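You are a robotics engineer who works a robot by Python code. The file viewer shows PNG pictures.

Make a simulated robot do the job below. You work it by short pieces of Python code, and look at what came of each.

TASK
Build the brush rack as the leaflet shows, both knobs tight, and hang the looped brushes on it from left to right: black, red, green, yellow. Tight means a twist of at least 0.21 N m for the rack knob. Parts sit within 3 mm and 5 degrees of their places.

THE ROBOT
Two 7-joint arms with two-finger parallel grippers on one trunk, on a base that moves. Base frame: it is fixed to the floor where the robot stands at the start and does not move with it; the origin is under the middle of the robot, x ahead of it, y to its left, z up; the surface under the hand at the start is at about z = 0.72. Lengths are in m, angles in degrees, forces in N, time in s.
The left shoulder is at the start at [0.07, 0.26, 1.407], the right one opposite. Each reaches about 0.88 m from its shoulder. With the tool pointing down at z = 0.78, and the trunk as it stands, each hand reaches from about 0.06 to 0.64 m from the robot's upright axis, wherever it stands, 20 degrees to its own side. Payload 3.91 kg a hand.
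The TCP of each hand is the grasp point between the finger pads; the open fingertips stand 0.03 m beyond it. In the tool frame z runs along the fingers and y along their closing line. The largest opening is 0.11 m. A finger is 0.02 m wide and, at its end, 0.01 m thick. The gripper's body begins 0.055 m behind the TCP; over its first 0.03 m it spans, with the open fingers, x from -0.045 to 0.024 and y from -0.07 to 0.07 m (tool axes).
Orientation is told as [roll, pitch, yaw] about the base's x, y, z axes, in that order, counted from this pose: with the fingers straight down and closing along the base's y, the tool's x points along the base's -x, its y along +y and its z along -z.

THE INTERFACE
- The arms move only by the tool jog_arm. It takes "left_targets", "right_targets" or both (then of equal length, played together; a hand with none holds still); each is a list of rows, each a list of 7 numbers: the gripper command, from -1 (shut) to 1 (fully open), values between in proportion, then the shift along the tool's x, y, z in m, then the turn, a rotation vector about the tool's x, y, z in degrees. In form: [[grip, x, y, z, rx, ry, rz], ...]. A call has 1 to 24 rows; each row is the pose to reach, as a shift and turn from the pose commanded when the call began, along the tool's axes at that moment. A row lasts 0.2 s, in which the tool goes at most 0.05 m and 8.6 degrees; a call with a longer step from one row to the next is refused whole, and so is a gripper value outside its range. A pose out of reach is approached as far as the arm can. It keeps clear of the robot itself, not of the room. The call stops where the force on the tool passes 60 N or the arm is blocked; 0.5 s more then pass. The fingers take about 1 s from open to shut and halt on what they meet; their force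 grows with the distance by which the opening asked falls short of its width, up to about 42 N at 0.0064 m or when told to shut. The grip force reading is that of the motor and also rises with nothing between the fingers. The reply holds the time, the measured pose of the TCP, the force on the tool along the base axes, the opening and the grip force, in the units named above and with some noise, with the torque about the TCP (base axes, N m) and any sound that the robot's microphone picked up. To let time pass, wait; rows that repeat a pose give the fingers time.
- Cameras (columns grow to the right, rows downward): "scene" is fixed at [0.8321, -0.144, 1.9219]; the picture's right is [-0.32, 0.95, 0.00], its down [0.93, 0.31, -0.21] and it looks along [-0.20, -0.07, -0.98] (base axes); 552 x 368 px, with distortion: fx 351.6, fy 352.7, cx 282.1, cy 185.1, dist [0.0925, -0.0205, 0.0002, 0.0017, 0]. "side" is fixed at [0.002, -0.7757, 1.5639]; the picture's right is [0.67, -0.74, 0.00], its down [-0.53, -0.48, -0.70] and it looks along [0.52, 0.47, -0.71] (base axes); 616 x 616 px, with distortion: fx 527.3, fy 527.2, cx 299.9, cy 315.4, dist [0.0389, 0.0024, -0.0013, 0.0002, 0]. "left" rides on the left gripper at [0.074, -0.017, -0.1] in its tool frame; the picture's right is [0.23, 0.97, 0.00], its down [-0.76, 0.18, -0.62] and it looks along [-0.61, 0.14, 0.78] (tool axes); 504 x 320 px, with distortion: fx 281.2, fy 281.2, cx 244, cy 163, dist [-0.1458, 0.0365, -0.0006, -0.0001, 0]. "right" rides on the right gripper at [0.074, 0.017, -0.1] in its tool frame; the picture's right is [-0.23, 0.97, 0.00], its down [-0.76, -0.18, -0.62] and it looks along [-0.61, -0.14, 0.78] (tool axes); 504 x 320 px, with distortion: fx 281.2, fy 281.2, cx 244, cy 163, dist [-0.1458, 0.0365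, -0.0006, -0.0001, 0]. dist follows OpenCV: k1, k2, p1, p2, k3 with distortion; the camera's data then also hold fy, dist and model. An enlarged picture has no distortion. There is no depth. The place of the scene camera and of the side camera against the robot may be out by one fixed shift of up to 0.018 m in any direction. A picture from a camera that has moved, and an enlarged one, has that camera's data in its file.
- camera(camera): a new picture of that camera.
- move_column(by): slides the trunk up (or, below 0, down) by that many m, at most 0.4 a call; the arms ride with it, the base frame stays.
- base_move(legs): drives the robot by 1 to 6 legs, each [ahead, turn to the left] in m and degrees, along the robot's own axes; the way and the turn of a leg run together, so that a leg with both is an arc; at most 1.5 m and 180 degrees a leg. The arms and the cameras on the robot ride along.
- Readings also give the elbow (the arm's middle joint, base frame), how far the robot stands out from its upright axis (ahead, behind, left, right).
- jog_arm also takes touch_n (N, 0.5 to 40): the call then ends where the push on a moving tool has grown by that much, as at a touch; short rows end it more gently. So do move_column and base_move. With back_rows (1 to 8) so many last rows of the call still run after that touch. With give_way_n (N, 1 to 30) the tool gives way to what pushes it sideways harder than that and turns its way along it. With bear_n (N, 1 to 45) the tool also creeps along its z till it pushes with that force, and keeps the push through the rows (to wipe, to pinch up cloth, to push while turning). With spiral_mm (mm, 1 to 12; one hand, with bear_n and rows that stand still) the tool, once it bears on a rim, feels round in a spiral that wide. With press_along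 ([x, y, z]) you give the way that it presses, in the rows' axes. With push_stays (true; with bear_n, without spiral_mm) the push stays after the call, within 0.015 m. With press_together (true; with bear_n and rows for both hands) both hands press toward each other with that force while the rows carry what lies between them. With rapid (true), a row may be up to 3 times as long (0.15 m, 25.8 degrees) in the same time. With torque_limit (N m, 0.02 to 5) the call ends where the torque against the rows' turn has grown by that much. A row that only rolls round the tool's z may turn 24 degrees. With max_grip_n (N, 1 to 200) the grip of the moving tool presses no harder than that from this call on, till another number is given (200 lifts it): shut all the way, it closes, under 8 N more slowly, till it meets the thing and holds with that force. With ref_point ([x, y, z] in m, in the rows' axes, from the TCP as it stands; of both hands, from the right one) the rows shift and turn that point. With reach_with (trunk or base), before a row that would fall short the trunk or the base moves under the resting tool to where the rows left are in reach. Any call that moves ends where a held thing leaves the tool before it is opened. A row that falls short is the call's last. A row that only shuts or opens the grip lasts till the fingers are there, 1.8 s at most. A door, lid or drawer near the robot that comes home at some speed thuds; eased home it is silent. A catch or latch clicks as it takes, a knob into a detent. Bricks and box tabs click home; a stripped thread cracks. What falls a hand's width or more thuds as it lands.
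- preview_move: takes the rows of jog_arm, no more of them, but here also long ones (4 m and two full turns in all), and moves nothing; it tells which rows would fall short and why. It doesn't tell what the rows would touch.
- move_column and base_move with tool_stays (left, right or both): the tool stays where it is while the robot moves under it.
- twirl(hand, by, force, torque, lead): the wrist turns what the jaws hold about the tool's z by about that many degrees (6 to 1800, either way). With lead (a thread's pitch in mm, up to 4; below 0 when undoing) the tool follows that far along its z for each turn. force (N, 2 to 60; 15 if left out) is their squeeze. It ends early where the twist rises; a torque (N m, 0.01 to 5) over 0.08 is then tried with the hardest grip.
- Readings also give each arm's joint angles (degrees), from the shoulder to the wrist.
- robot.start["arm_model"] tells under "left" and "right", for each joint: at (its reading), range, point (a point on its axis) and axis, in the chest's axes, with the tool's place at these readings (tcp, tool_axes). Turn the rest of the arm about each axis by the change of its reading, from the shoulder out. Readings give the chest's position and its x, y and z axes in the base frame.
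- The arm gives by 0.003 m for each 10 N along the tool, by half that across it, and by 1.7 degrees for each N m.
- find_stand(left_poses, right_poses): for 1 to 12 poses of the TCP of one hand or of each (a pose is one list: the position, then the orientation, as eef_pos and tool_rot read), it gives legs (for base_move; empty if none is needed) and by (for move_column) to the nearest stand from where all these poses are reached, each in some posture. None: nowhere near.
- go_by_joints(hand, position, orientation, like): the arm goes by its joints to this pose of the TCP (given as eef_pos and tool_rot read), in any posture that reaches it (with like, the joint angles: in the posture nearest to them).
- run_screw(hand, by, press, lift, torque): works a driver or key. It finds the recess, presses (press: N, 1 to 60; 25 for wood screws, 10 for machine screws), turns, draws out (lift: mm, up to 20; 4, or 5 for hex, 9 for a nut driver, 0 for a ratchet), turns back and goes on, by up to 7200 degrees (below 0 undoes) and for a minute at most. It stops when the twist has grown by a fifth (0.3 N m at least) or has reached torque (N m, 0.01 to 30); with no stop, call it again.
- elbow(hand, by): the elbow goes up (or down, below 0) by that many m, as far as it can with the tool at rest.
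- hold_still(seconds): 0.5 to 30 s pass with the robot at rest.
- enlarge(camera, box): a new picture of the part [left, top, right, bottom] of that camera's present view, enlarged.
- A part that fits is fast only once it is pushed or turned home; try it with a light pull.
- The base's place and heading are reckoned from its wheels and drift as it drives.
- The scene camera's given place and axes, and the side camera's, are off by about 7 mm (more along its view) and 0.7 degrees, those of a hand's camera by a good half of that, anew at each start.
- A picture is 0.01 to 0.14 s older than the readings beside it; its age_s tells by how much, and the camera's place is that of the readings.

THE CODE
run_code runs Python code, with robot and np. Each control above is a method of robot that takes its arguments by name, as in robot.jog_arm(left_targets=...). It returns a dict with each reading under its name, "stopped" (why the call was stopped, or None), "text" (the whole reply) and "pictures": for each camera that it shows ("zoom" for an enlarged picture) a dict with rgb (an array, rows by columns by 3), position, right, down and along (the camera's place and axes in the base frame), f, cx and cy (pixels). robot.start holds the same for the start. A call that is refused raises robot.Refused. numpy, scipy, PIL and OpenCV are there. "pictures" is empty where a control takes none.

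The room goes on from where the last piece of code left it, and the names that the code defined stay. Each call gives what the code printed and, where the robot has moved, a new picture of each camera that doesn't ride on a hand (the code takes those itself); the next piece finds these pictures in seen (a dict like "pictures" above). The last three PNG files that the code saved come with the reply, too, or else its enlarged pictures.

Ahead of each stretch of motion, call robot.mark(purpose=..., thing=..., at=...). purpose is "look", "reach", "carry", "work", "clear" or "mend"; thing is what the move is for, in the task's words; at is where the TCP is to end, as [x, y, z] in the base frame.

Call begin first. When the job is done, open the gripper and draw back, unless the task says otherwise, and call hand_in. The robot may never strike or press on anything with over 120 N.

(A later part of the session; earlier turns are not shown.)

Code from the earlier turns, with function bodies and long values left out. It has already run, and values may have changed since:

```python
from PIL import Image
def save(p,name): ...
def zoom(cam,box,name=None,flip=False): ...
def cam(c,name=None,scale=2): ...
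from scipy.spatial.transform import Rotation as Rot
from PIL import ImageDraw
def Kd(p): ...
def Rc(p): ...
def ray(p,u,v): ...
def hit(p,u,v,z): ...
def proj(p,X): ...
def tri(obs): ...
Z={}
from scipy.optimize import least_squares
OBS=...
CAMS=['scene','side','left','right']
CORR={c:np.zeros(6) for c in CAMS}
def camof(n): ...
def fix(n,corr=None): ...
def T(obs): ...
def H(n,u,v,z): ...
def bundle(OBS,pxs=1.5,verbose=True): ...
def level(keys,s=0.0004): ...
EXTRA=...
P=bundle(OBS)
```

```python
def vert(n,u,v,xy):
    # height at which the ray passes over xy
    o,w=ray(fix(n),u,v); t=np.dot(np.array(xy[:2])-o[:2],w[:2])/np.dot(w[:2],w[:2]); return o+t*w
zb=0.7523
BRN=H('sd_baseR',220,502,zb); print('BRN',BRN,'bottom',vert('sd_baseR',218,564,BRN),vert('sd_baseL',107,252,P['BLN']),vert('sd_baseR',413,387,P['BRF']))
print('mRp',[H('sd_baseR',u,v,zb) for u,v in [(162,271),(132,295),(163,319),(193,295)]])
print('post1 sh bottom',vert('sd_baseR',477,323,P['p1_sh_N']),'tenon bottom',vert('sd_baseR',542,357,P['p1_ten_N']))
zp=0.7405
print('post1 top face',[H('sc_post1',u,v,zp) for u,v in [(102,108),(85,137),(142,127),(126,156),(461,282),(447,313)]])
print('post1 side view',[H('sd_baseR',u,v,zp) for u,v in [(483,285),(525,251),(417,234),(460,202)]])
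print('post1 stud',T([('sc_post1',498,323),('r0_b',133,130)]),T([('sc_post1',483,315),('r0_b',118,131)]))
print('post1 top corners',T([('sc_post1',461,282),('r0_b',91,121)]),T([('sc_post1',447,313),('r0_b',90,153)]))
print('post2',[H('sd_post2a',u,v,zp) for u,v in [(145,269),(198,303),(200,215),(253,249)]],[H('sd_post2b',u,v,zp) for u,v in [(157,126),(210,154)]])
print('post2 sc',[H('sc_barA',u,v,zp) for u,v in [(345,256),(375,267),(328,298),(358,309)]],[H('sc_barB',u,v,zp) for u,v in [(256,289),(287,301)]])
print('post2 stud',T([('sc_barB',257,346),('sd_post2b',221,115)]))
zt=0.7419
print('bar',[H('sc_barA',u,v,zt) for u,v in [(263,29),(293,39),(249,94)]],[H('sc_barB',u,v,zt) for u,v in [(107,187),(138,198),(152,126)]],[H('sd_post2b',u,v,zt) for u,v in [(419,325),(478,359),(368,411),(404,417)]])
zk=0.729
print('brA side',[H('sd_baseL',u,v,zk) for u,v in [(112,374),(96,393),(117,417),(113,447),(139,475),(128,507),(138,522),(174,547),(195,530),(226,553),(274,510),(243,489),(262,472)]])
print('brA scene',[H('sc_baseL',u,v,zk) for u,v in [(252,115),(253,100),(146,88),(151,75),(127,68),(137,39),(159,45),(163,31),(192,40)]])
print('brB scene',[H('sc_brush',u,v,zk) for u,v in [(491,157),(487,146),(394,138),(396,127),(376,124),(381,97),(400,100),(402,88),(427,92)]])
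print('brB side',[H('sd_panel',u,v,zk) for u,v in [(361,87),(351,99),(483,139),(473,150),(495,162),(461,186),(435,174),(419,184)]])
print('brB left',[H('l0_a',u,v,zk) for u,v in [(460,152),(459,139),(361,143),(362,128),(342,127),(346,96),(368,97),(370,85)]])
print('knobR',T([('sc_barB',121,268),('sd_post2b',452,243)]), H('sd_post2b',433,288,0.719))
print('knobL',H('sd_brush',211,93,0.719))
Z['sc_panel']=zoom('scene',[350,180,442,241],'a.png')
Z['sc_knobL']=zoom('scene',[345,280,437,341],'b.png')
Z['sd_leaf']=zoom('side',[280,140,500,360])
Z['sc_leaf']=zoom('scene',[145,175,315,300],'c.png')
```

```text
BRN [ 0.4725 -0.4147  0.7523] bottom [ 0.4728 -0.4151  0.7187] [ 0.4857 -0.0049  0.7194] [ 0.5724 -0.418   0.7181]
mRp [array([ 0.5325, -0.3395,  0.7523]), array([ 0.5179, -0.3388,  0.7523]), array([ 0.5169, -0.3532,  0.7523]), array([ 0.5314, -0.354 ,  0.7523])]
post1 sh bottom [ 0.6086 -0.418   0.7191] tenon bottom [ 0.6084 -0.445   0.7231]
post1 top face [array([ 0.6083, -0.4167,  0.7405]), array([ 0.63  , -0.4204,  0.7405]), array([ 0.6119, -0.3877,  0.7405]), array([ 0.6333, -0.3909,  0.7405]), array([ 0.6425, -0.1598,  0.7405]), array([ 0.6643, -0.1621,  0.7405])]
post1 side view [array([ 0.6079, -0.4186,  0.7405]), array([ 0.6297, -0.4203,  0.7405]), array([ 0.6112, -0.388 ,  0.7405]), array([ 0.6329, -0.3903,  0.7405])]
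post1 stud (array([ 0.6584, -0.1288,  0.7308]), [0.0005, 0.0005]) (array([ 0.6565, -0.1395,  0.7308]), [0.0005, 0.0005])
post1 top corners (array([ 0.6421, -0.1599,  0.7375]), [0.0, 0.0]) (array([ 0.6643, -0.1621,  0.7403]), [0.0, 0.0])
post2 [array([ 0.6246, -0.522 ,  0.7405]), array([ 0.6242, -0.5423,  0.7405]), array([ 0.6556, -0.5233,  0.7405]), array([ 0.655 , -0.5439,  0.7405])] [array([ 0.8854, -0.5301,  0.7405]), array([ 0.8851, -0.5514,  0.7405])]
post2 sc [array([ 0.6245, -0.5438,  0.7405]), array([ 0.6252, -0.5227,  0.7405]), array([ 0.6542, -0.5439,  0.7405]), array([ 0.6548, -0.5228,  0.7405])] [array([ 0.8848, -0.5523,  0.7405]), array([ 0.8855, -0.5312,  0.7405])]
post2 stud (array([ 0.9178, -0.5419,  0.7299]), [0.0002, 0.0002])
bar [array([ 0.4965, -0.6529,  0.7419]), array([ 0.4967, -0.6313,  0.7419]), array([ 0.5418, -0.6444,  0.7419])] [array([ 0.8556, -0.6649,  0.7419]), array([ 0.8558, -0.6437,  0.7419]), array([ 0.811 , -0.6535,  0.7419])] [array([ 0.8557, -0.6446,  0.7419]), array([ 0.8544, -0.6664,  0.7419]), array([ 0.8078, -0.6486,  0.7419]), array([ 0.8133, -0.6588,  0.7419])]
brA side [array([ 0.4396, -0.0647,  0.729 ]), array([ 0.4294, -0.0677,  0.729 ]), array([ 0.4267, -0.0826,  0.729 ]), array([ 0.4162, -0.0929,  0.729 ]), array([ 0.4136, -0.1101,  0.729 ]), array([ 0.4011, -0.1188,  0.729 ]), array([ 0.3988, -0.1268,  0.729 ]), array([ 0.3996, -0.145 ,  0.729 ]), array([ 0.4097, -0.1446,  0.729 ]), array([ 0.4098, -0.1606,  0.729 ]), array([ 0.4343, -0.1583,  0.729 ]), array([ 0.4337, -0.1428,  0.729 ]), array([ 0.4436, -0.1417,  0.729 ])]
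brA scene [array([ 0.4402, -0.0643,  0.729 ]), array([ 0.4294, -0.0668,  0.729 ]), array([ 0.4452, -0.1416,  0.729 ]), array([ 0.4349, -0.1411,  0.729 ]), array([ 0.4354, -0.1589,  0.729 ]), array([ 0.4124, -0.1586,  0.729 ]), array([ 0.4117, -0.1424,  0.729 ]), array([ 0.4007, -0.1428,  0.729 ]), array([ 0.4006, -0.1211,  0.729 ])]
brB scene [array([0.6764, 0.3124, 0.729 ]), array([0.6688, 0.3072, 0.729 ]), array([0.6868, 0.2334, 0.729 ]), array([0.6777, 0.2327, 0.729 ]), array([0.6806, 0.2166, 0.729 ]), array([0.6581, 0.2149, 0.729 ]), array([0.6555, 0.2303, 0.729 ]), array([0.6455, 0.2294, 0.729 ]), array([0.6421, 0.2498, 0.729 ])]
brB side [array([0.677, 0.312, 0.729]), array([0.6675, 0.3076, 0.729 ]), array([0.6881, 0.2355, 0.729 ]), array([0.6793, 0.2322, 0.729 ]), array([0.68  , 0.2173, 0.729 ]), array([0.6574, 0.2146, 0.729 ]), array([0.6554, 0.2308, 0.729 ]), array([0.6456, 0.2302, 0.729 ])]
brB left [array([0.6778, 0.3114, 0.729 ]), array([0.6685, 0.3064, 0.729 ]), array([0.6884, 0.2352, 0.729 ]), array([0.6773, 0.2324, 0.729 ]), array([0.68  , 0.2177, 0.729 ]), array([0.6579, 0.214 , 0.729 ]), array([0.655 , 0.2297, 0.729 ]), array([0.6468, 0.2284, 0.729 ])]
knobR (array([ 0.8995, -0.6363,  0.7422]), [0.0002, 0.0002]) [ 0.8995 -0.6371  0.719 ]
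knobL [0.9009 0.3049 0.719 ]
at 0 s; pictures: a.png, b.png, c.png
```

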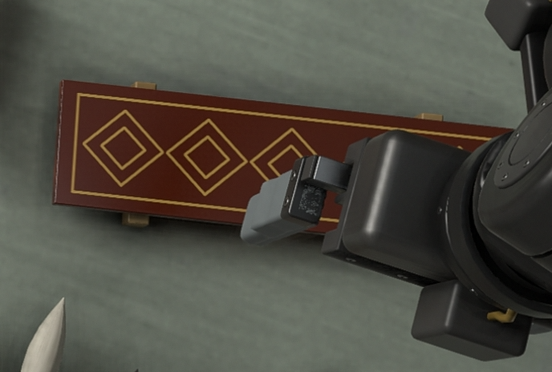

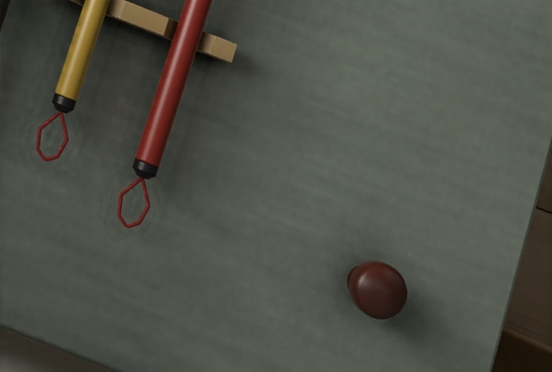

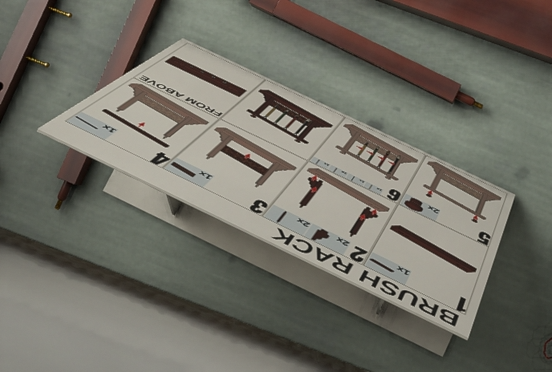

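```python
print('leaf top R',T([('sd_leaf',599,232),('sc_leaf',38,130)]))
print('leaf bot R',T([('sd_leaf',392,602),('sc_leaf',185,39)]))
print('leaf bot L',T([('sd_leaf',20,332),('sc_leaf',515,193)]))
print('leaf top L',H('sc_leaf',470,339,0.95))
print('leaf foot',T([('sd_leaf',543,481),('sc_leaf',103,191)]))
a=T([('sd_panel',488,459),('sc_panel',62,80)]);b=T([('sd_panel',588,362),('sc_panel',53,203)]);print('panel',a,b)
zpn=(a[0][2]+b[0][2])/2
print([H('sd_panel',u,v,zpn) for u,v in [(488,459),(588,362),(130,187),(22,269)]])
print('thick',vert('sd_panel',490,468,a[0]),vert('sd_panel',590,376,b[0]))
print('sticks',T([('sd_panel',402,443),('sc_panel',137,82)]),T([('sd_panel',111,327),('sc_panel',420,113)]))
Z['sc_full']=robot.start['pictures']['scene'];Z['sd_full']=robot.start['pictures']['side']
print('table',[H('sc_full',u,v,0.719) for u,v in [(151,74),(74,228),(423,364),(456,238)]],[H('sd_full',u,v,0.719) for u,v in [(62,250),(487,603),(240,163)]])
for nm,obs in dict(green_end=[('sd_brush',566,292),('sc_brush',84,274)],green_loop=[('sd_brush',606,275),('sc_brush',72,306)],
   yellow_end=[('sd_brush',411,216),('sc_brush',207,312)],yellow_loop=[('sd_brush',449,198),('sc_brush',198,345)],
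   red_end=[('sd_brush',366,163),('sc_knobL',144,178)],red_loop=[('sd_brush',404,146),('sc_knobL',130,227)],
   black_loop=[('sd_brush',554,218),('sc_brush',126,349)]).items(): print(nm,T(obs))
print('knobL',T([('sc_knobL',380,290),('sd_brush',207,58)]))
```

```text
leaf top R (array([ 0.8404, -0.4992,  0.9842]), [0.0002, 0.0002])
leaf bot R (array([ 0.6925, -0.4809,  0.723 ]), [0.0019, 0.0019])
leaf bot L (array([ 0.7386, -0.0652,  0.7248]), [0.0007, 0.0007])
leaf top L [ 0.8903 -0.0776  0.95  ]
leaf foot (array([ 0.8828, -0.5032,  0.7219]), [0.0004, 0.0004])
panel (array([0.5357, 0.0487, 0.7385]), [0.0002, 0.0002]) (array([0.6036, 0.063 , 0.7403]), [0.0007, 0.0007])
[array([0.535 , 0.0481, 0.7394]), array([0.604 , 0.0645, 0.7394]), array([0.5488, 0.3142, 0.7394]), array([0.4812, 0.2994, 0.7394])]
thick [0.5356 0.0488 0.7337] [0.6031 0.0634 0.7329]
sticks (array([0.5221, 0.0896, 0.7326]), [0.0001, 0.0001]) (array([0.4879, 0.2453, 0.7316]), [0.0004, 0.0004])
table [array([ 0.3502, -0.8025,  0.719 ]), array([ 0.9483, -0.8229,  0.719 ]), array([0.984 , 0.3752, 0.719 ]), array([0.5758, 0.3917, 0.719 ])] [array([0.3896, 0.3882, 0.719 ]), array([ 0.3623, -0.8083,  0.719 ]), array([0.9899, 0.366 , 0.719 ])]
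green_end (array([0.8698, 0.0227, 0.7394]), [0.0006, 0.0006])
green_loop (array([0.8965, 0.0211, 0.736 ]), [0.0009, 0.0009])
yellow_end (array([0.8667, 0.1233, 0.7393]), [0.0009, 0.0009])
yellow_loop (array([0.8934, 0.1237, 0.7364]), [0.0014, 0.0014])
red_end (array([0.8851, 0.1725, 0.7398]), [0.0008, 0.0008])
red_loop (array([0.9113, 0.1723, 0.7374]), [0.0014, 0.0014])
black_loop (array([0.9139, 0.0709, 0.7377]), [0.0009, 0.0009])
knobL (array([0.8991, 0.3033, 0.7415]), [0.0002, 0.0002])
at 0 s; pictures: none, as the robot has not moved
```

```python
Z['sd_grip']=zoom('side',[235,90,395,250],'a.png')
Z['sc_gripR']=zoom('scene',[200,70,335,160],'b.png')
Z['sc_gripL']=zoom('scene',[380,150,515,245],'c.png')
```

```text
at 0 s; pictures: a.png, b.png, c.png
```

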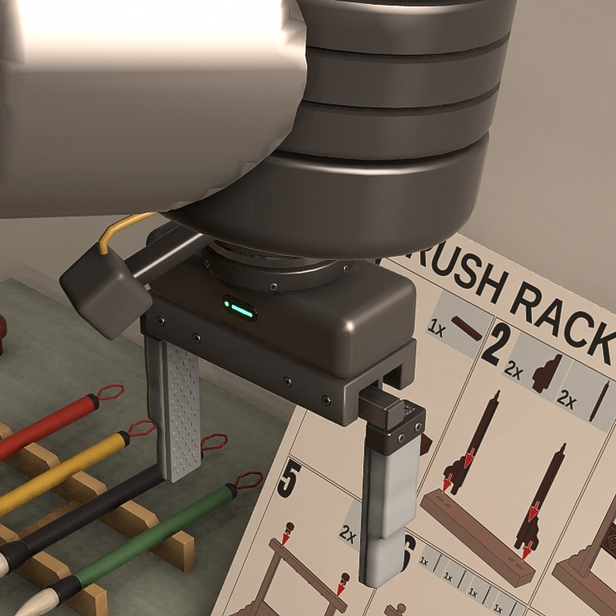

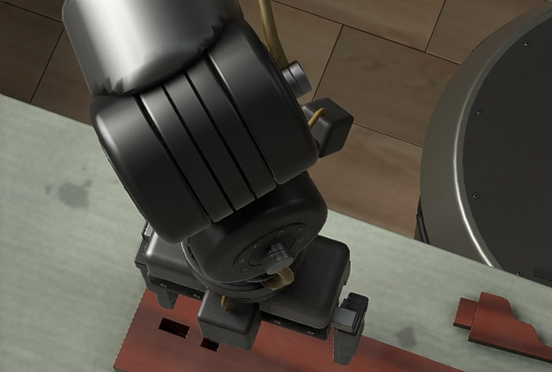

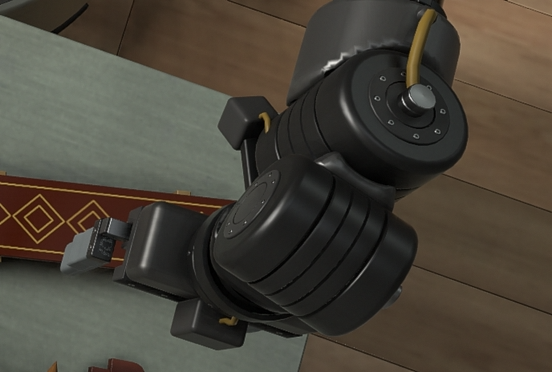

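```python
R0=np.diag([-1.,1,-1])
def rpy2R(rpy): return Rot.from_euler('xyz',rpy,degrees=True).as_matrix()@R0
def R2rpy(R): return Rot.from_matrix(R@R0.T).as_euler('xyz',degrees=True)
AM=robot.start['arm_model']
def fk(hand,q,frames=False):
    m=AM[hand]; R=np.eye(3); t=np.zeros(3); pts=[];axs=[]
    for i in range(7):
        a=np.array(m['axis'][i]);a=a/np.linalg.norm(a); p=np.array(m['point'][i])
        pts.append(R@p+t); axs.append(R@a)
        th=np.radians(q[i]-m['at'][i]); Kx=np.array([[0,-a[2],a[1]],[a[2],0,-a[0]],[-a[1],a[0],0]])
        Ri=np.eye(3)+np.sin(th)*Kx+(1-np.cos(th))*Kx@Kx
        t=R@(p-Ri@p)+t; R=R@Ri
    pos=R@np.array(m['tcp'])+t; Rt=R@np.array(m['tool_axes']).T
    return (pos,Rt,np.array(pts),np.array(axs)) if frames else (pos,Rt)
for h in ('left','right'):
    p,R,pts,axs=fk(h,[0,0,0,0,0,0,0],True); print(h,p,R,pts,axs,sep='\n')
def boxpts(lo,hi):
    return np.array([[x,y,z] for x in (lo[0],hi[0]) for y in (lo[1],hi[1]) for z in (lo[2],hi[2])])
EDG=[(0,1),(2,3),(4,5),(6,7),(0,2),(1,3),(4,6),(5,7),(0,4),(1,5),(2,6),(3,7)]
def overlay(n,segs,name,scale=2,pts=[]):
    p=fix(n); im=Image.fromarray(p['rgb']); im=im.resize((im.width*scale,im.height*scale),Image.LANCZOS); d=ImageDraw.Draw(im)
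    for a,b,c in segs:
        uv=(proj(p,np.array([a,b]))+.5)*scale-.5; d.line([tuple(uv[0]),tuple(uv[1])],fill=c,width=1)
    for a,c in pts:
        u,v=(proj(p,a)[0]+.5)*scale-.5; d.line([(u-5,v),(u+5,v)],fill=c); d.line([(u,v-5),(u,v+5)],fill=c)
    im.save(name)
def boxsegs(pos,R,lo,hi,c=(0,255,0)):
    B=boxpts(lo,hi)@R.T+pos; return [(B[i],B[j],c) for i,j in EDG]
def gripsegs(hand,pos,R,gap):
    s=1 if hand=='right' else -1
    S=boxsegs(pos,R,[-.02,-.063,-.095],[.02,.063,-.055])
    S+=boxsegs(pos,R,[-.01,gap/2,-.055],[.01,gap/2+.01,.03],(255,255,0))+boxsegs(pos,R,[-.01,-gap/2-.01,-.055],[.01,-gap/2,.03],(255,255,0))
    S+=boxsegs(pos,R,[.06,s*.017-.018,-.13],[.1,s*.017+.018,-.092],(0,255,255))+boxsegs(pos,R,[-.045,-.015,-.1],[-.02,.015,-.065],(255,0,255))
    return S
st=robot.start
SG=gripsegs('right',np.array(st['right_eef_pos']),rpy2R(st['right_tool_rot']),.11)+gripsegs('left',np.array(st['left_eef_pos']),rpy2R(st['left_tool_rot']),.11)
overlay('sd_grip',SG[:60],'a.png');overlay('sc_gripR',SG[:60],'b.png');overlay('sc_gripL',SG[60:],'c.png')
```

```text
left
[ 0.0698  0.2603 -0.878 ]
[[-1.     -0.0002  0.0002]
 [-0.0002  1.      0.0001]
 [-0.0002  0.0001 -1.    ]]
[[ 0.0697  0.1879  0.0001]
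 [ 0.0697  0.2603  0.0001]
 [ 0.0697  0.2603 -0.1134]
 [ 0.1008  0.2603 -0.3783]
 [ 0.0698  0.2602 -0.6104]
 [ 0.0698  0.2603 -0.688 ]
 [ 0.0698  0.2603 -0.743 ]]
[[ 0.     -1.      0.0001]
 [ 1.      0.      0.0002]
 [-0.0002  0.      1.    ]
 [ 0.     -1.      0.    ]
 [ 1.      0.      0.0002]
 [ 0.0001 -1.     -0.    ]
 [-0.0002 -0.0001  1.    ]]
right
[ 0.07   -0.2599 -0.878 ]
[[-1.     -0.      0.0004]
 [-0.      1.     -0.    ]
 [-0.0004 -0.     -1.    ]]
[[ 0.0697 -0.1877  0.0001]
 [ 0.0697 -0.26    0.0001]
 [ 0.0697 -0.2599 -0.1134]
 [ 0.1007 -0.26   -0.3783]
 [ 0.0699 -0.26   -0.6104]
 [ 0.0699 -0.2599 -0.688 ]
 [ 0.0699 -0.26   -0.743 ]]
[[ 0.     -1.      0.0001]
 [-1.     -0.     -0.0003]
 [ 0.0003 -0.0001 -1.    ]
 [ 0.0001 -1.      0.    ]
 [-1.     -0.0001 -0.0005]
 [ 0.     -1.      0.    ]
 [ 0.0004 -0.     -1.    ]]
at 0 s; pictures: a.png, b.png, c.png
```

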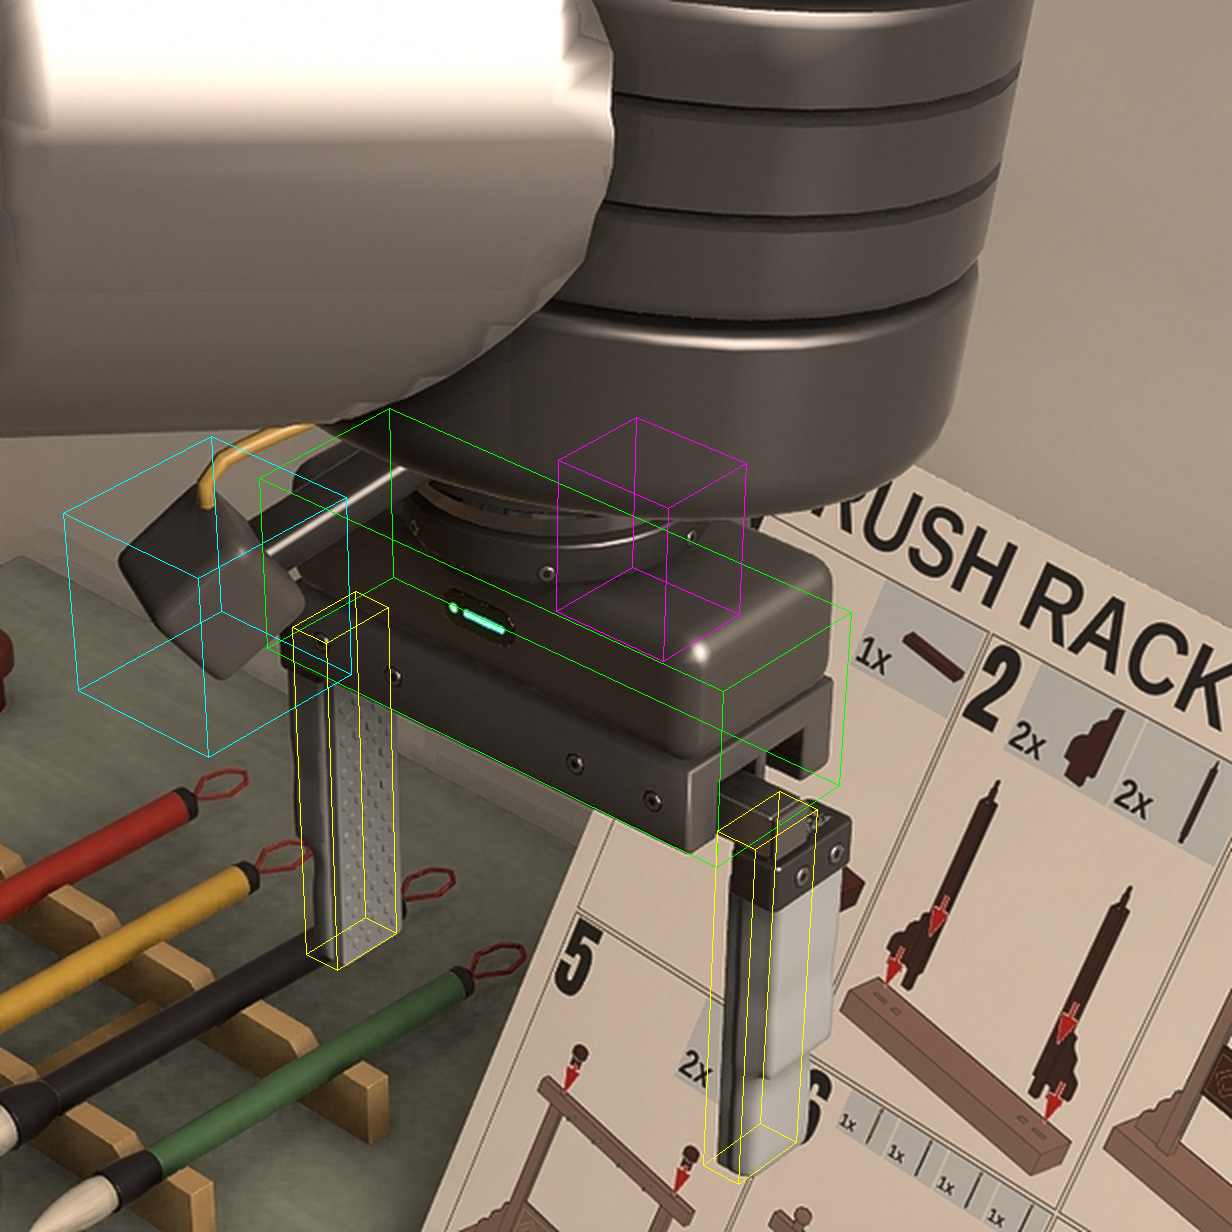

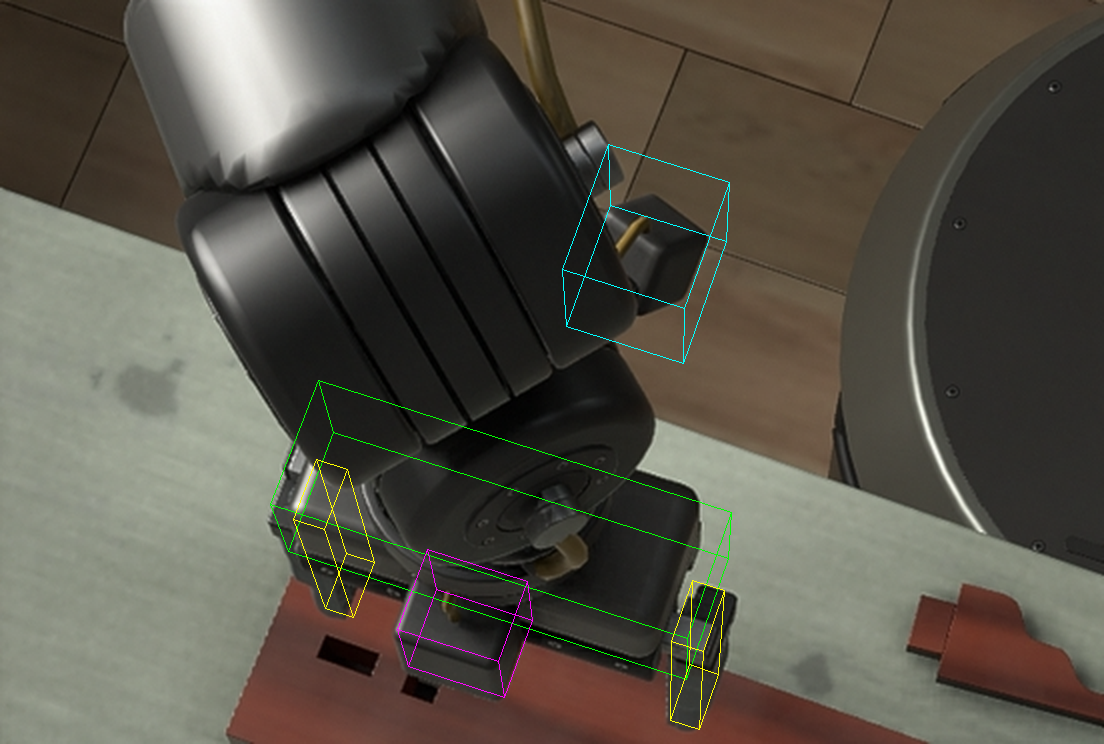

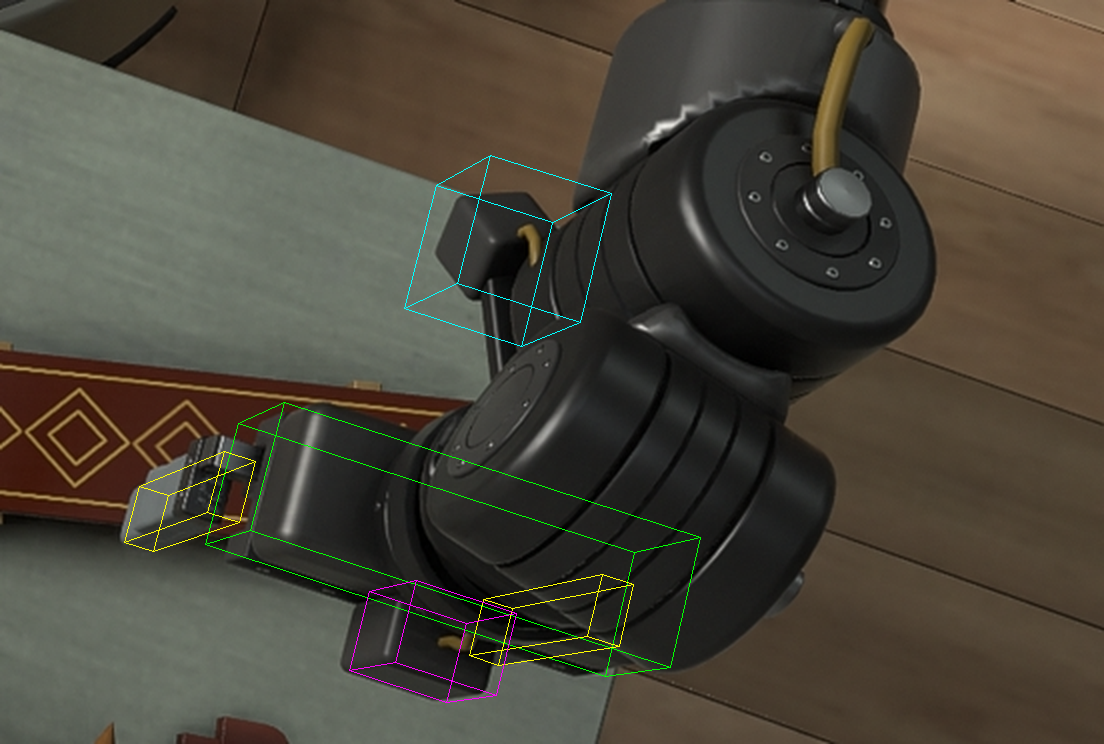

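```python
import time
def unit(v): v=np.array(v,float); return v/np.linalg.norm(v)
def Rz(d): return Rot.from_euler('z',d,degrees=True).as_matrix()
def Ry(d): return Rot.from_euler('y',d,degrees=True).as_matrix()
def Rx(d): return Rot.from_euler('x',d,degrees=True).as_matrix()
LIM={h:np.array(AM[h]['range'],float) for h in AM}
def tochest(pos,R,stand):
    x,y,hd,z=stand; A=Rz(hd); return A.T@(np.array(pos)-[x,y,z]),A.T@R
def ik(hand,pos,R,q0,iters=60,null=True,mg=1.0):
    q=np.array(q0,float); lo,hi=LIM[hand].T; mid=(lo+hi)/2; half=(hi-lo)/2
    for it in range(iters):
        p,Rt,pts,axs=fk(hand,q,True)
        e=np.r_[pos-p,0.2*Rot.from_matrix(R@Rt.T).as_rotvec()]
        J=np.vstack([np.cross(axs,p-pts).T,0.2*axs.T])
        n=np.linalg.norm(e)
        if n<2e-4 and (not null or it>iters*0.6): break
        if n>0.1: e*=0.1/n
        free=np.ones(7)
        for _ in range(3):
            Jf=J*free; Jp=Jf.T@np.linalg.inv(Jf@Jf.T+1e-4*np.eye(6)); dq=np.degrees(Jp@e)
            if null and it<iters*0.6:
                g=1/np.maximum(q-lo,2)**2-1/np.maximum(hi-q,2)**2
                gn=(np.eye(7)-Jp@Jf)@(g*free); dq+=np.clip(gn*1500,-3,3)
            bad=((q+dq<lo+mg)|(q+dq>hi-mg))&(free>0)
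            if not bad.any(): break
            free[bad]=0
        q=np.clip(q+dq,lo+mg,hi-mg)
    p,Rt=fk(hand,q); err=np.linalg.norm(np.r_[pos-p,0.2*Rot.from_matrix(R@Rt.T).as_rotvec()])
    return q,err
rng=np.random.default_rng(0)
def margin(hand,q): lo,hi=LIM[hand].T; return float(np.minimum(q-lo,hi-q).min())
def best(hand,pos,R,stand,n=8,allsol=False):
    p,Rr=tochest(pos,R,stand); out=[]
    lo,hi=LIM[hand].T
    for i in range(n):
        q0=lo+(hi-lo)*(0.15+0.7*rng.random(7)); q,e=ik(hand,p,Rr,q0,iters=50)
        if e<1.5e-3: out.append((round(margin(hand,q)),np.round(q).astype(int)))
    out.sort(key=lambda a:-a[0])
    return out if allsol else (out[0] if out else None)
ZT=0.7188; ZB=0.7523
def frame(u,h): u=unit(u);h=unit(h-np.dot(h,u)*u) ; return np.array([u,np.cross(h,u),h]).T
ez=np.array([0,0,1.]); BY=-1.9
AX=Rz(BY)@[0,1,0]; BC=np.array([0.5291,-0.2114,ZB])
PL={'Lp':(BC+0.135*AX,frame(AX,ez)),'Rp':(BC-0.135*AX,frame(-AX,ez)),'Lb':(BC+0.169*AX,frame(AX,ez)),'Rb':(BC-0.169*AX,frame(-AX,ez))}
def lying(o,hd): h=np.array([np.cos(np.radians(hd)),np.sin(np.radians(hd)),0]); return np.array(o,float),frame(np.cross(ez,h),h)
PK={'p1':lying([0.6190,-0.4193,ZT+.011],82.4),'p2':lying([0.6247,-0.5328,ZT+.011],-1.85),'bA':lying([0.4222,-0.1430,ZT+.005],93.5),'bB':lying([0.6664,0.2320,ZT+.005],97.8)}
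def grasp(a,h,half,flip=False,clear=0.0015):
    # tool pose in the part's frame (u,t,h); the tool axis crosses the part's mid plane at h
    c,s=np.cos(np.radians(a)),np.sin(np.radians(a))
    z=np.array([0,-c,-s]); x=np.array([0,s,-c])*(-1 if flip else 1); R=np.array([x,np.cross(z,x),z]).T
    t=-half+clear+0.01*abs(s)+0.03*c
    return np.array([0,0,h])-z*t/c,R
def comp(A,B): return A[0]+A[1]@B[0],A[1]@B[1]
def inv(A): return -A[1].T@A[0],A[1].T
t0=time.time()
for stand in [(0,0,0,1.35),(0.12,0,0,1.35),(0.12,0,0,1.2),(0.2,0,0,1.4)]:
    print('stand',stand)
    for nm,hand,ps in [('bB pick','left',comp(PK['bB'],grasp(45,.008,.005))),('Lb','left',comp(PL['Lb'],grasp(45,.008,.005))),
        ('bA pick','left',comp(PK['bA'],grasp(45,.008,.005))),('Rb','left',comp(PL['Rb'],grasp(45,.008,.005))),
        ('bA pick','right',comp(PK['bA'],grasp(45,.008,.005))),('Rb','right',comp(PL['Rb'],grasp(45,.008,.005))),
        ('p1 pick','right',comp(PK['p1'],grasp(45,.1,.011))),('Rp','right',comp(PL['Rp'],grasp(45,.1,.011))),
        ('p1 pick','left',comp(PK['p1'],grasp(45,.1,.011))),('Rp','left',comp(PL['Rp'],grasp(45,.1,.011))),
        ('p2 pick','right',comp(PK['p2'],grasp(-8,.095,.011))),('Lp','right',comp(PL['Lp'],grasp(-8,.095,.011)))]:
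        print('  ',nm,hand,best(hand,*ps,stand))
print(time.time()-t0)
```

```text
stand (0, 0, 0, 1.35)
   bB pick left None
   Lb left (21, array([  49,   -2, -112,   68,  -11,  -67,  121]))
   bA pick left (27, array([  42,    4,  -96,   59,  -21,   -2, -141]))
   Rb left None
   bA pick right (12, array([  33,  -11,  -56,   34,  -58, -101,   14]))
   Rb right None
   p1 pick right None
   Rp right None
   p1 pick left None
   Rp left None
   p2 pick right None
   Lp right (16, array([  5,  -7, -47,  52,  56,  27,  24]))
stand (0.12, 0, 0, 1.35)
   bB pick left (34, array([  52,   29, -113,   41,  -10,   42, -138]))
   Lb left (18, array([  7,  -5, -77,  76,  65, -48,  14]))
   bA pick left (32, array([  37,    9, -107,   80,   -9,  -18, -138]))
   Rb left None
   bA pick right None
   Rb right (8, array([  42,    7,  -11,   14,   49, -107,  127]))
   p1 pick right (22, array([ 33,   6, -55,  42,  14, -93, -58]))
   Rp right (9, array([ 75,   1, 138,  52,  72,  52,  45]))
   p1 pick left None
   Rp left None
   p2 pick right None
   Lp right (17, array([-15,  -6, -37,  72,  43,  37,   7]))
stand (0.12, 0, 0, 1.2)
   bB pick left None
   Lb left (11, array([  38,    5,  -88,  109,  -29, -104,  115]))
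   bA pick left (34, array([  57,   11, -111,  109,  -17,  -35, -114]))
   Rb left None
   bA pick right None
   Rb right (11, array([ 84,   0, 136,  64,  69,  53,  34]))
   p1 pick right (2, array([  80,   -1, -143,   64,  -82,    3,   78]))
   Rp right (13, array([ 97,  -8, 134,  82,  67,  54,  27]))
   p1 pick left None
   Rp left None
   p2 pick right (33, array([  77,   44, -113,   50,  -51,   11,  105]))
   Lp right (25, array([-17,   2, -51, 108,  49,  13, -12]))
stand (0.2, 0, 0, 1.4)
   bB pick left (33, array([  45,   32, -114,   49,   -2,   35, -139]))
   Lb left (15, array([  40,   -8, -132,   78,  -12,  -86,  141]))
   bA pick left (29, array([  30,    6, -115,   75,    2,  -18, -143]))
   Rb left None
   bA pick right (4, array([  11,    2,  -82,   68,   -1, -111,  -15]))
   Rb right (14, array([  33,    6,   -8,   16,   68, -101,  109]))
   p1 pick right (22, array([ 24,   9, -60,  48,  23, -93, -58]))
   Rp right (16, array([ 69,  -7, 131,  68,  65,  35,  31]))
   p1 pick left None
   Rp left None
   p2 pick right (27, array([ 31,  16,  35,  29,   1, -57, -38]))
   Lp right (13, array([-19, -10, -35,  56,  52,  52,  19]))
16.19652795791626
at 0 s; pictures: none, as the robot has not moved
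```

```python
def sols(hand,pos,R,step=4):
    """all joint solutions (sampled along q7) for a pose in the chest frame"""
    s=1. if hand=='left' else -1.
    S=np.array([0.0697,0.2602*s,0.]); W=pos-0.19*R[:,2]
    Rt=R@R0.T   # rotation of the last link from the zero posture
    q7=np.radians(np.arange(-172,172.1,step))[:,None]; q6=np.radians(np.arange(-115,115.1,2.5))[None,:]
    v=Rt.T@(S-W)
    def ev(q7,q6):
        a=s*q7; x=np.cos(a)*v[0]-np.sin(a)*v[1]; y=np.sin(a)*v[0]+np.cos(a)*v[1]; z=v[2]
        b=-q6; x2=np.cos(b)*x+np.sin(b)*z; z2=-np.sin(b)*x+np.cos(b)*z-0.0776; y2=y+0*x2
        sg=np.where(z2>=0,1,-1); c=np.arctan2(y2*sg,z2*sg); z3=sg*np.hypot(y2,z2)
        return np.hypot(x2-0.031,z3-0.2321)-0.37957,c,x2,z3,sg
    f,c,x2,z3,sg=ev(q7,q6)
    i,j=np.nonzero((f[:,:-1]*f[:,1:]<0)&(sg[:,:-1]==sg[:,1:]))
    if len(i)==0: return np.zeros((0,7))
    Q7=q7[i,0]; Q6=q6[0,j]+(q6[0,j+1]-q6[0,j])*f[i,j]/(f[i,j]-f[i,j+1])
    f,c,x2,z3,sg=ev(Q7,Q6); Q5=s*c
    Q4=np.arctan2(x2-0.031,z3-0.2321)-np.arctan2(-0.031,0.3783)
    Rw=(Rot.from_euler('y',-Q4[:,None])*Rot.from_euler('x',(s*Q5)[:,None])*Rot.from_euler('y',-Q6[:,None])*Rot.from_euler('z',(s*Q7)[:,None]))
    e=(Rot.from_matrix(Rt)*Rw.inv()).as_euler('YXZ')
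    out=[]
    for alt in (0,1):
        a,b,c3=e.T
        if alt: a,b,c3=a+np.pi,np.pi-b,c3+np.pi
        w=lambda x,m=0:(np.degrees(x)-m+180)%360-180+m
        out.append(np.c_[w(-a,52),w(s*b,62),w(s*c3),np.degrees(Q4),np.degrees(Q5),np.degrees(Q6),np.degrees(Q7)])
    Q=np.vstack(out); lo,hi=LIM[hand].T
    return Q[((Q>lo)&(Q<hi)).all(1)]
import warnings; warnings.filterwarnings('ignore')
for h in ('left','right'):
    q=np.array([30,20,-40,70,25,-50,60.]); p,R=fk(h,q); t0=time.time(); Q=sols(h,p,R); print(time.time()-t0,len(Q),Q[np.argmin(np.abs(Q-q).sum(1))] if len(Q) else None)
    print(max(np.linalg.norm(fk(h,k)[0]-p) for k in Q))
```

```text
0.010190010070800781 51 [ 29.9896  20.0117 -39.9581  70.01    24.9817 -49.9846  60.    ]
0.0003741366393262024
0.004944562911987305 51 [ 30.0214  19.9904 -40.0335  70.0089  25.0272 -50.014   60.    ]
0.0005858159921597334
at 0 s; pictures: none, as the robot has not moved
```

```python
def margins(hand,Q):
    lo,hi=LIM[hand].T; M=np.minimum(Q-lo,hi-Q); return M.min(1)
def interp(A,B,n):
    rv=Rot.from_matrix(A[1].T@B[1]).as_rotvec()
    return [(A[0]+(B[0]-A[0])*k/n,A[1]@Rot.from_rotvec(rv*k/n).as_matrix()) for k in range(1,n+1)]
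def up(A,d): return A[0]+[0,0,d],A[1]
def dp(hand,path,stand,q0=None,jump=25):
    prev=None;val=None;back=[];QS=[]
    for ps in path:
        Q=sols(hand,*tochest(*ps,stand))
        if len(Q)==0: return -1,None
        m=margins(hand,Q)
        if prev is None:
            val=m if q0 is None else np.where(np.abs(Q-q0).max(1)<jump,99,-1)
        else:
            D=np.abs(Q[:,None]-prev[None]).max(2); V=np.where(D<jump,val[None]-D*1e-3,-1); b=V.argmax(1); back.append(b); val=np.minimum(V.max(1),m)
        prev=Q;QS.append(Q)
    k=val.argmax(); v=val[k]; ks=[k]
    for b in back[::-1]: k=b[k]; ks.append(k)
    return round(float(v),1),np.array([Q[k] for Q,k in zip(QS,ks[::-1])])
def bm(hand,ps,stand):
    Q=sols(hand,*tochest(*ps,stand)); return int(margins(hand,Q).max()) if len(Q) else -1
t0=time.time()
for nm,hand,pk,pl,g in [('bA>Rb','right','bA','Rb',grasp(50,.008,.005)),('bA>Rb','left','bA','Rb',grasp(58,.008,.005)),('bB>Rb','left','bB','Rb',grasp(58,.008,.005)),
    ('p1>Rp','right','p1','Rp',grasp(52,.1,.011)),('p1>Rp','left','p1','Rp',grasp(52,.1,.011)),('bB>Lb','left','bB','Lb',grasp(45,.008,.005)),('bA>Lb','left','bA','Lb',grasp(45,.008,.005)),('p2>Lp','right','p2','Lp',grasp(-8,.095,.011))]:
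    A=comp(PK[pk],g);B=comp(PL[pl],g); res=[]
    for x in (0.1,0.19):
        for y in (0,-0.1,-0.2):
            for hd in (-30,-15,0,15,30):
                for z in (1.22,1.32,1.42):
                    s=(x,y,hd,z); a=bm(hand,A,s)
                    if a<5: continue
                    b=bm(hand,B,s); res.append((min(a,b),s))
    res.sort(key=lambda r:-r[0]); print(nm,hand,res[:9])
print(time.time()-t0)
```

```text
bA>Rb right [(16, (0.1, 0, 15, 1.42)), (14, (0.1, -0.1, 30, 1.42)), (11, (0.19, 0, 0, 1.42)), (10, (0.19, -0.1, 30, 1.42)), (9, (0.19, -0.1, 15, 1.42)), (5, (0.1, 0, 30, 1.42)), (-1, (0.1, 0, 0, 1.42)), (-1, (0.19, 0, -15, 1.42))]
bA>Rb left [(21, (0.1, -0.2, -30, 1.32)), (16, (0.1, -0.2, -30, 1.22)), (16, (0.19, -0.2, -30, 1.32)), (14, (0.19, -0.2, -30, 1.42)), (9, (0.19, -0.2, -15, 1.22)), (8, (0.1, -0.1, -30, 1.22)), (5, (0.19, -0.1, -30, 1.32)), (2, (0.1, -0.2, -15, 1.22)), (0, (0.19, -0.2, -15, 1.32))]
bB>Rb left [(28, (0.19, -0.2, -30, 1.22)), (27, (0.1, -0.2, -30, 1.22)), (13, (0.19, -0.1, -30, 1.22)), (9, (0.19, -0.2, -15, 1.22)), (8, (0.1, -0.1, -30, 1.22)), (5, (0.19, -0.1, -30, 1.32)), (2, (0.1, -0.2, -15, 1.22)), (-1, (0.1, 0, -30, 1.22)), (-1, (0.1, 0, -30, 1.32))]
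p1>Rp right [(27, (0.1, 0, 30, 1.42)), (25, (0.1, -0.1, 30, 1.42)), (23, (0.19, -0.1, 15, 1.42)), (22, (0.19, 0, 30, 1.42)), (20, (0.19, 0, 15, 1.42)), (20, (0.19, -0.2, 30, 1.42)), (19, (0.19, -0.1, 30, 1.42)), (15, (0.1, -0.1, 15, 1.32)), (14, (0.1, -0.2, 15, 1.32))]
p1>Rp left [(30, (0.19, -0.2, -30, 1.22)), (29, (0.19, -0.2, -30, 1.42)), (28, (0.19, -0.2, -30, 1.32)), (25, (0.1, -0.2, -30, 1.22)), (25, (0.1, -0.2, -30, 1.32)), (23, (0.19, -0.1, -30, 1.22)), (21, (0.1, -0.2, -30, 1.42)), (20, (0.1, -0.1, -30, 1.22)), (18, (0.19, -0.1, -30, 1.32))]
bB>Lb left [(28, (0.19, -0.2, 0, 1.32)), (26, (0.1, 0, -30, 1.42)), (26, (0.19, -0.1, -15, 1.42)), (26, (0.19, -0.2, -15, 1.32)), (25, (0.1, -0.1, -15, 1.32)), (25, (0.19, -0.1, -30, 1.42)), (25, (0.19, -0.1, 15, 1.32)), (24, (0.1, 0, 0, 1.32)), (24, (0.19, -0.2, -30, 1.32))]
bA>Lb left [(34, (0.1, -0.2, 30, 1.22)), (32, (0.1, -0.1, 0, 1.42)), (32, (0.1, -0.2, -30, 1.42)), (31, (0.1, -0.1, -30, 1.42)), (31, (0.1, -0.1, -15, 1.42)), (30, (0.1, -0.2, 15, 1.32)), (29, (0.1, 0, -15, 1.42)), (29, (0.1, -0.1, 15, 1.32)), (29, (0.1, -0.2, 0, 1.32))]
p2>Lp right [(29, (0.19, 0, -15, 1.22)), (25, (0.19, 0, 0, 1.22)), (25, (0.19, 0, 15, 1.22)), (24, (0.1, 0, 0, 1.22)), (24, (0.1, 0, 15, 1.22)), (23, (0.1, 0, 30, 1.22)), (23, (0.19, 0, -15, 1.32)), (22, (0.1, 0, 15, 1.32)), (22, (0.19, 0, 0, 1.32))]
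1.9209918975830078
at 0 s; pictures: none, as the robot has not moved
```

```python
def down(p,yaw=0): return np.array(p,float),rpy2R([0,0,yaw])
jobs=[('bA>Lb','left','bA','Lb',grasp(45,.008,.005)),('bB>Rb','left','bB','Rb',grasp(55,.008,.005)),('p1>Rp','left','p1','Rp',grasp(50,.1,.011)),('p2>Lp','right','p2','Lp',grasp(-8,.095,.011))]
res=[]
for x in (0.1,0.15,0.2):
  for y in (-0.1,-0.15,-0.2,-0.25,-0.3):
    for hd in (-45,-37,-30,-22,-15,0):
        row=[]
        for nm,hand,pk,pl,g in jobs:
            A=comp(PK[pk],g);B=comp(PL[pl],g)
            row.append(max((min(bm(hand,A,(x,y,hd,z)),bm(hand,B,(x,y,hd,z))),z) for z in (1.12,1.2,1.28,1.36)))
        res.append((min(r[0] for r in row),(x,y,hd),row))
res.sort(key=lambda r:-r[0])
for r in res[:15]: print(r)
S={}
def upd(r):
    global LAST
    LAST=r
    return r
LAST=robot.start
def meas(hand,r=None):
    r=r or LAST; return np.array(r[hand+'_eef_pos']),rpy2R(r[hand+'_tool_rot'])
CMD={h:meas(h) for h in ('left','right')}
def rel(A,B,g): 
    return [float(g)]+[float(v) for v in A[1].T@(B[0]-A[0])]+[float(v) for v in np.degrees(Rot.from_matrix(A[1].T@B[1]).as_rotvec())]
g=grasp(45,.008,.005); A=comp(PK['bA'],g);B=comp(PL['Lb'],g)
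rows=[rel(CMD['left'],p,1) for p in [up(A,.1),A,up(A,.1),up(B,.06),B]]
r=robot.preview_move(left_targets=rows); print(r['text']); print(r.keys())
```

```text
(16, (0.2, -0.1, -30), [(20, 1.36), (18, 1.12), (26, 1.12), (16, 1.2)])
(13, (0.2, -0.1, -37), [(18, 1.36), (21, 1.28), (32, 1.2), (13, 1.12)])
(11, (0.15, -0.1, -30), [(23, 1.36), (17, 1.12), (25, 1.12), (11, 1.2)])
(9, (0.2, -0.15, -37), [(18, 1.36), (30, 1.28), (31, 1.36), (9, 1.2)])
(9, (0.2, -0.15, -30), [(20, 1.36), (26, 1.12), (31, 1.2), (9, 1.2)])
(9, (0.2, -0.15, -22), [(20, 1.36), (14, 1.12), (22, 1.12), (9, 1.2)])
(6, (0.15, -0.15, -22), [(24, 1.36), (12, 1.12), (21, 1.12), (6, 1.2)])
(4, (0.15, -0.15, -30), [(24, 1.36), (25, 1.12), (29, 1.12), (4, 1.2)])
(4, (0.2, -0.1, -22), [(23, 1.36), (4, 1.12), (14, 1.12), (16, 1.2)])
(3, (0.15, -0.1, -22), [(25, 1.36), (3, 1.12), (12, 1.12), (13, 1.2)])
(3, (0.15, -0.15, -37), [(24, 1.36), (28, 1.28), (30, 1.36), (3, 1.12)])
(3, (0.2, -0.15, -15), [(20, 1.36), (3, 1.12), (12, 1.12), (9, 1.2)])
(3, (0.2, -0.2, -37), [(18, 1.36), (29, 1.28), (32, 1.36), (3, 1.2)])
(2, (0.1, -0.15, -22), [(28, 1.36), (9, 1.12), (18, 1.12), (2, 1.2)])
(2, (0.2, -0.2, -30), [(17, 1.36), (27, 1.28), (32, 1.2), (2, 1.2)])
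left hand would fall short: row 1, 2, 3, 4, 5 (row 1: the arm would meet the robot's body; short by 0.293 m and 77.0 degrees; another posture of the arm reaches the last pose; with reach_with the robot looks for a place from which the rows are in reach)
dict_keys(['stopped', 'text', 'left hand would fall short', 'pictures'])
at 0 s; pictures: scene, side
```

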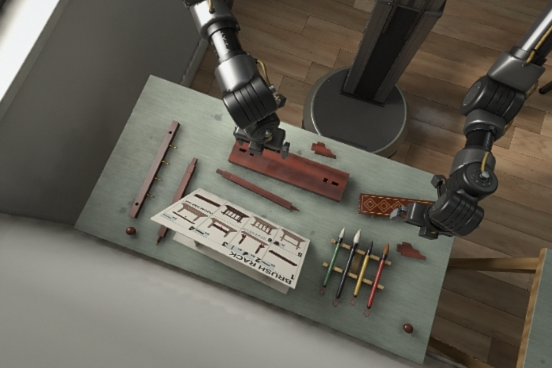

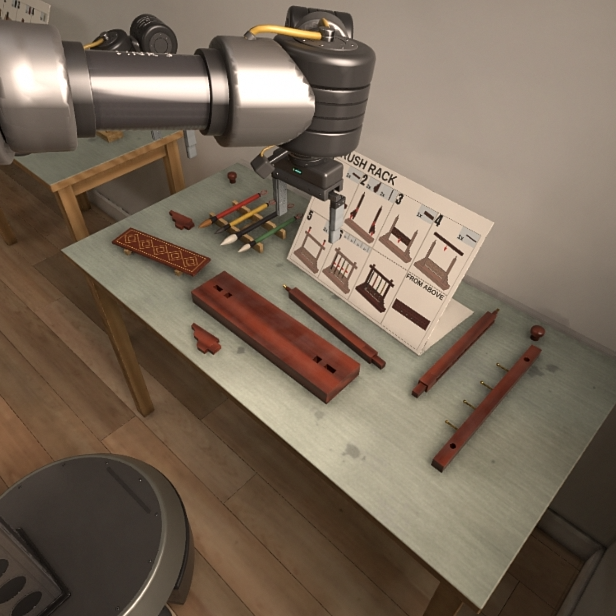

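```python
Z['sc_col']=zoom('scene',[290,0,470,160],'a.png')
for nm,hand,pk,pl in [('bA>Rb','right','bA','Rb'),('p1>Rp','right','p1','Rp')]:
  for a in (40,45,50,55):
    g=grasp(a,.008,.005) if pk[0]=='b' else grasp(a,.1,.011)
    A=comp(PK[pk],g);B=comp(PL[pl],g); res=[]
    for x in (0.08,0.12,0.16):
        for y in (0.05,0,-0.05):
            for hd in (0,15,30,45):
                for z in (1.26,1.34,1.42):
                    s=(x,y,hd,z); m=bm(hand,A,s)
                    if m<5: continue
                    res.append((min(m,bm(hand,B,s)),m,s))
    res.sort(key=lambda r:-r[0]); print(nm,a,res[:6])
```

```text
bA>Rb 40 [(15, 15, (0.12, 0.05, 45, 1.42)), (14, 14, (0.12, -0.05, 15, 1.42)), (14, 14, (0.16, 0.05, 45, 1.42)), (13, 13, (0.08, 0, 45, 1.42)), (13, 13, (0.12, 0, 45, 1.42)), (13, 13, (0.12, -0.05, 45, 1.42))]
bA>Rb 45 [(14, 15, (0.12, -0.05, 15, 1.42)), (14, 14, (0.16, 0, 0, 1.42)), (12, 12, (0.12, 0.05, 45, 1.42)), (12, 12, (0.12, 0, 45, 1.42)), (12, 12, (0.16, -0.05, 0, 1.42)), (12, 12, (0.16, -0.05, 15, 1.42))]
bA>Rb 50 [(17, 17, (0.08, 0, 15, 1.42)), (14, 14, (0.08, -0.05, 15, 1.42)), (13, 13, (0.12, 0, 15, 1.42)), (13, 13, (0.12, -0.05, 15, 1.42)), (13, 13, (0.16, 0.05, 0, 1.42)), (12, 12, (0.08, -0.05, 30, 1.42))]
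bA>Rb 55 [(17, 17, (0.08, -0.05, 30, 1.42)), (16, 16, (0.08, 0.05, 15, 1.42)), (15, 15, (0.08, 0, 15, 1.42)), (14, 14, (0.12, 0.05, 0, 1.42)), (13, 13, (0.12, 0, 15, 1.42)), (13, 13, (0.12, -0.05, 30, 1.42))]
p1>Rp 40 [(37, 38, (0.16, 0.05, 45, 1.42)), (34, 34, (0.12, 0, 45, 1.42)), (32, 40, (0.12, 0.05, 45, 1.42)), (32, 32, (0.16, 0, 45, 1.42)), (30, 30, (0.12, -0.05, 45, 1.42)), (28, 42, (0.08, 0.05, 45, 1.42))]
p1>Rp 45 [(36, 38, (0.12, 0.05, 45, 1.42)), (35, 35, (0.16, 0.05, 45, 1.42)), (34, 36, (0.08, 0, 45, 1.42)), (33, 41, (0.08, 0.05, 45, 1.42)), (32, 32, (0.12, 0, 45, 1.42)), (30, 32, (0.08, -0.05, 45, 1.42))]
p1>Rp 50 [(37, 39, (0.08, 0.05, 45, 1.42)), (36, 36, (0.08, 0, 45, 1.42)), (36, 36, (0.12, 0.05, 45, 1.42)), (33, 33, (0.08, -0.05, 45, 1.42)), (32, 32, (0.16, 0.05, 45, 1.42)), (31, 31, (0.12, 0, 45, 1.42))]
p1>Rp 55 [(35, 35, (0.08, 0.05, 45, 1.42)), (35, 35, (0.12, 0.05, 45, 1.42)), (32, 32, (0.08, 0, 45, 1.42)), (31, 31, (0.16, 0.05, 45, 1.42)), (30, 30, (0.08, -0.05, 45, 1.42)), (30, 32, (0.12, 0.05, 30, 1.42))]
at 0 s; pictures: a.png
```

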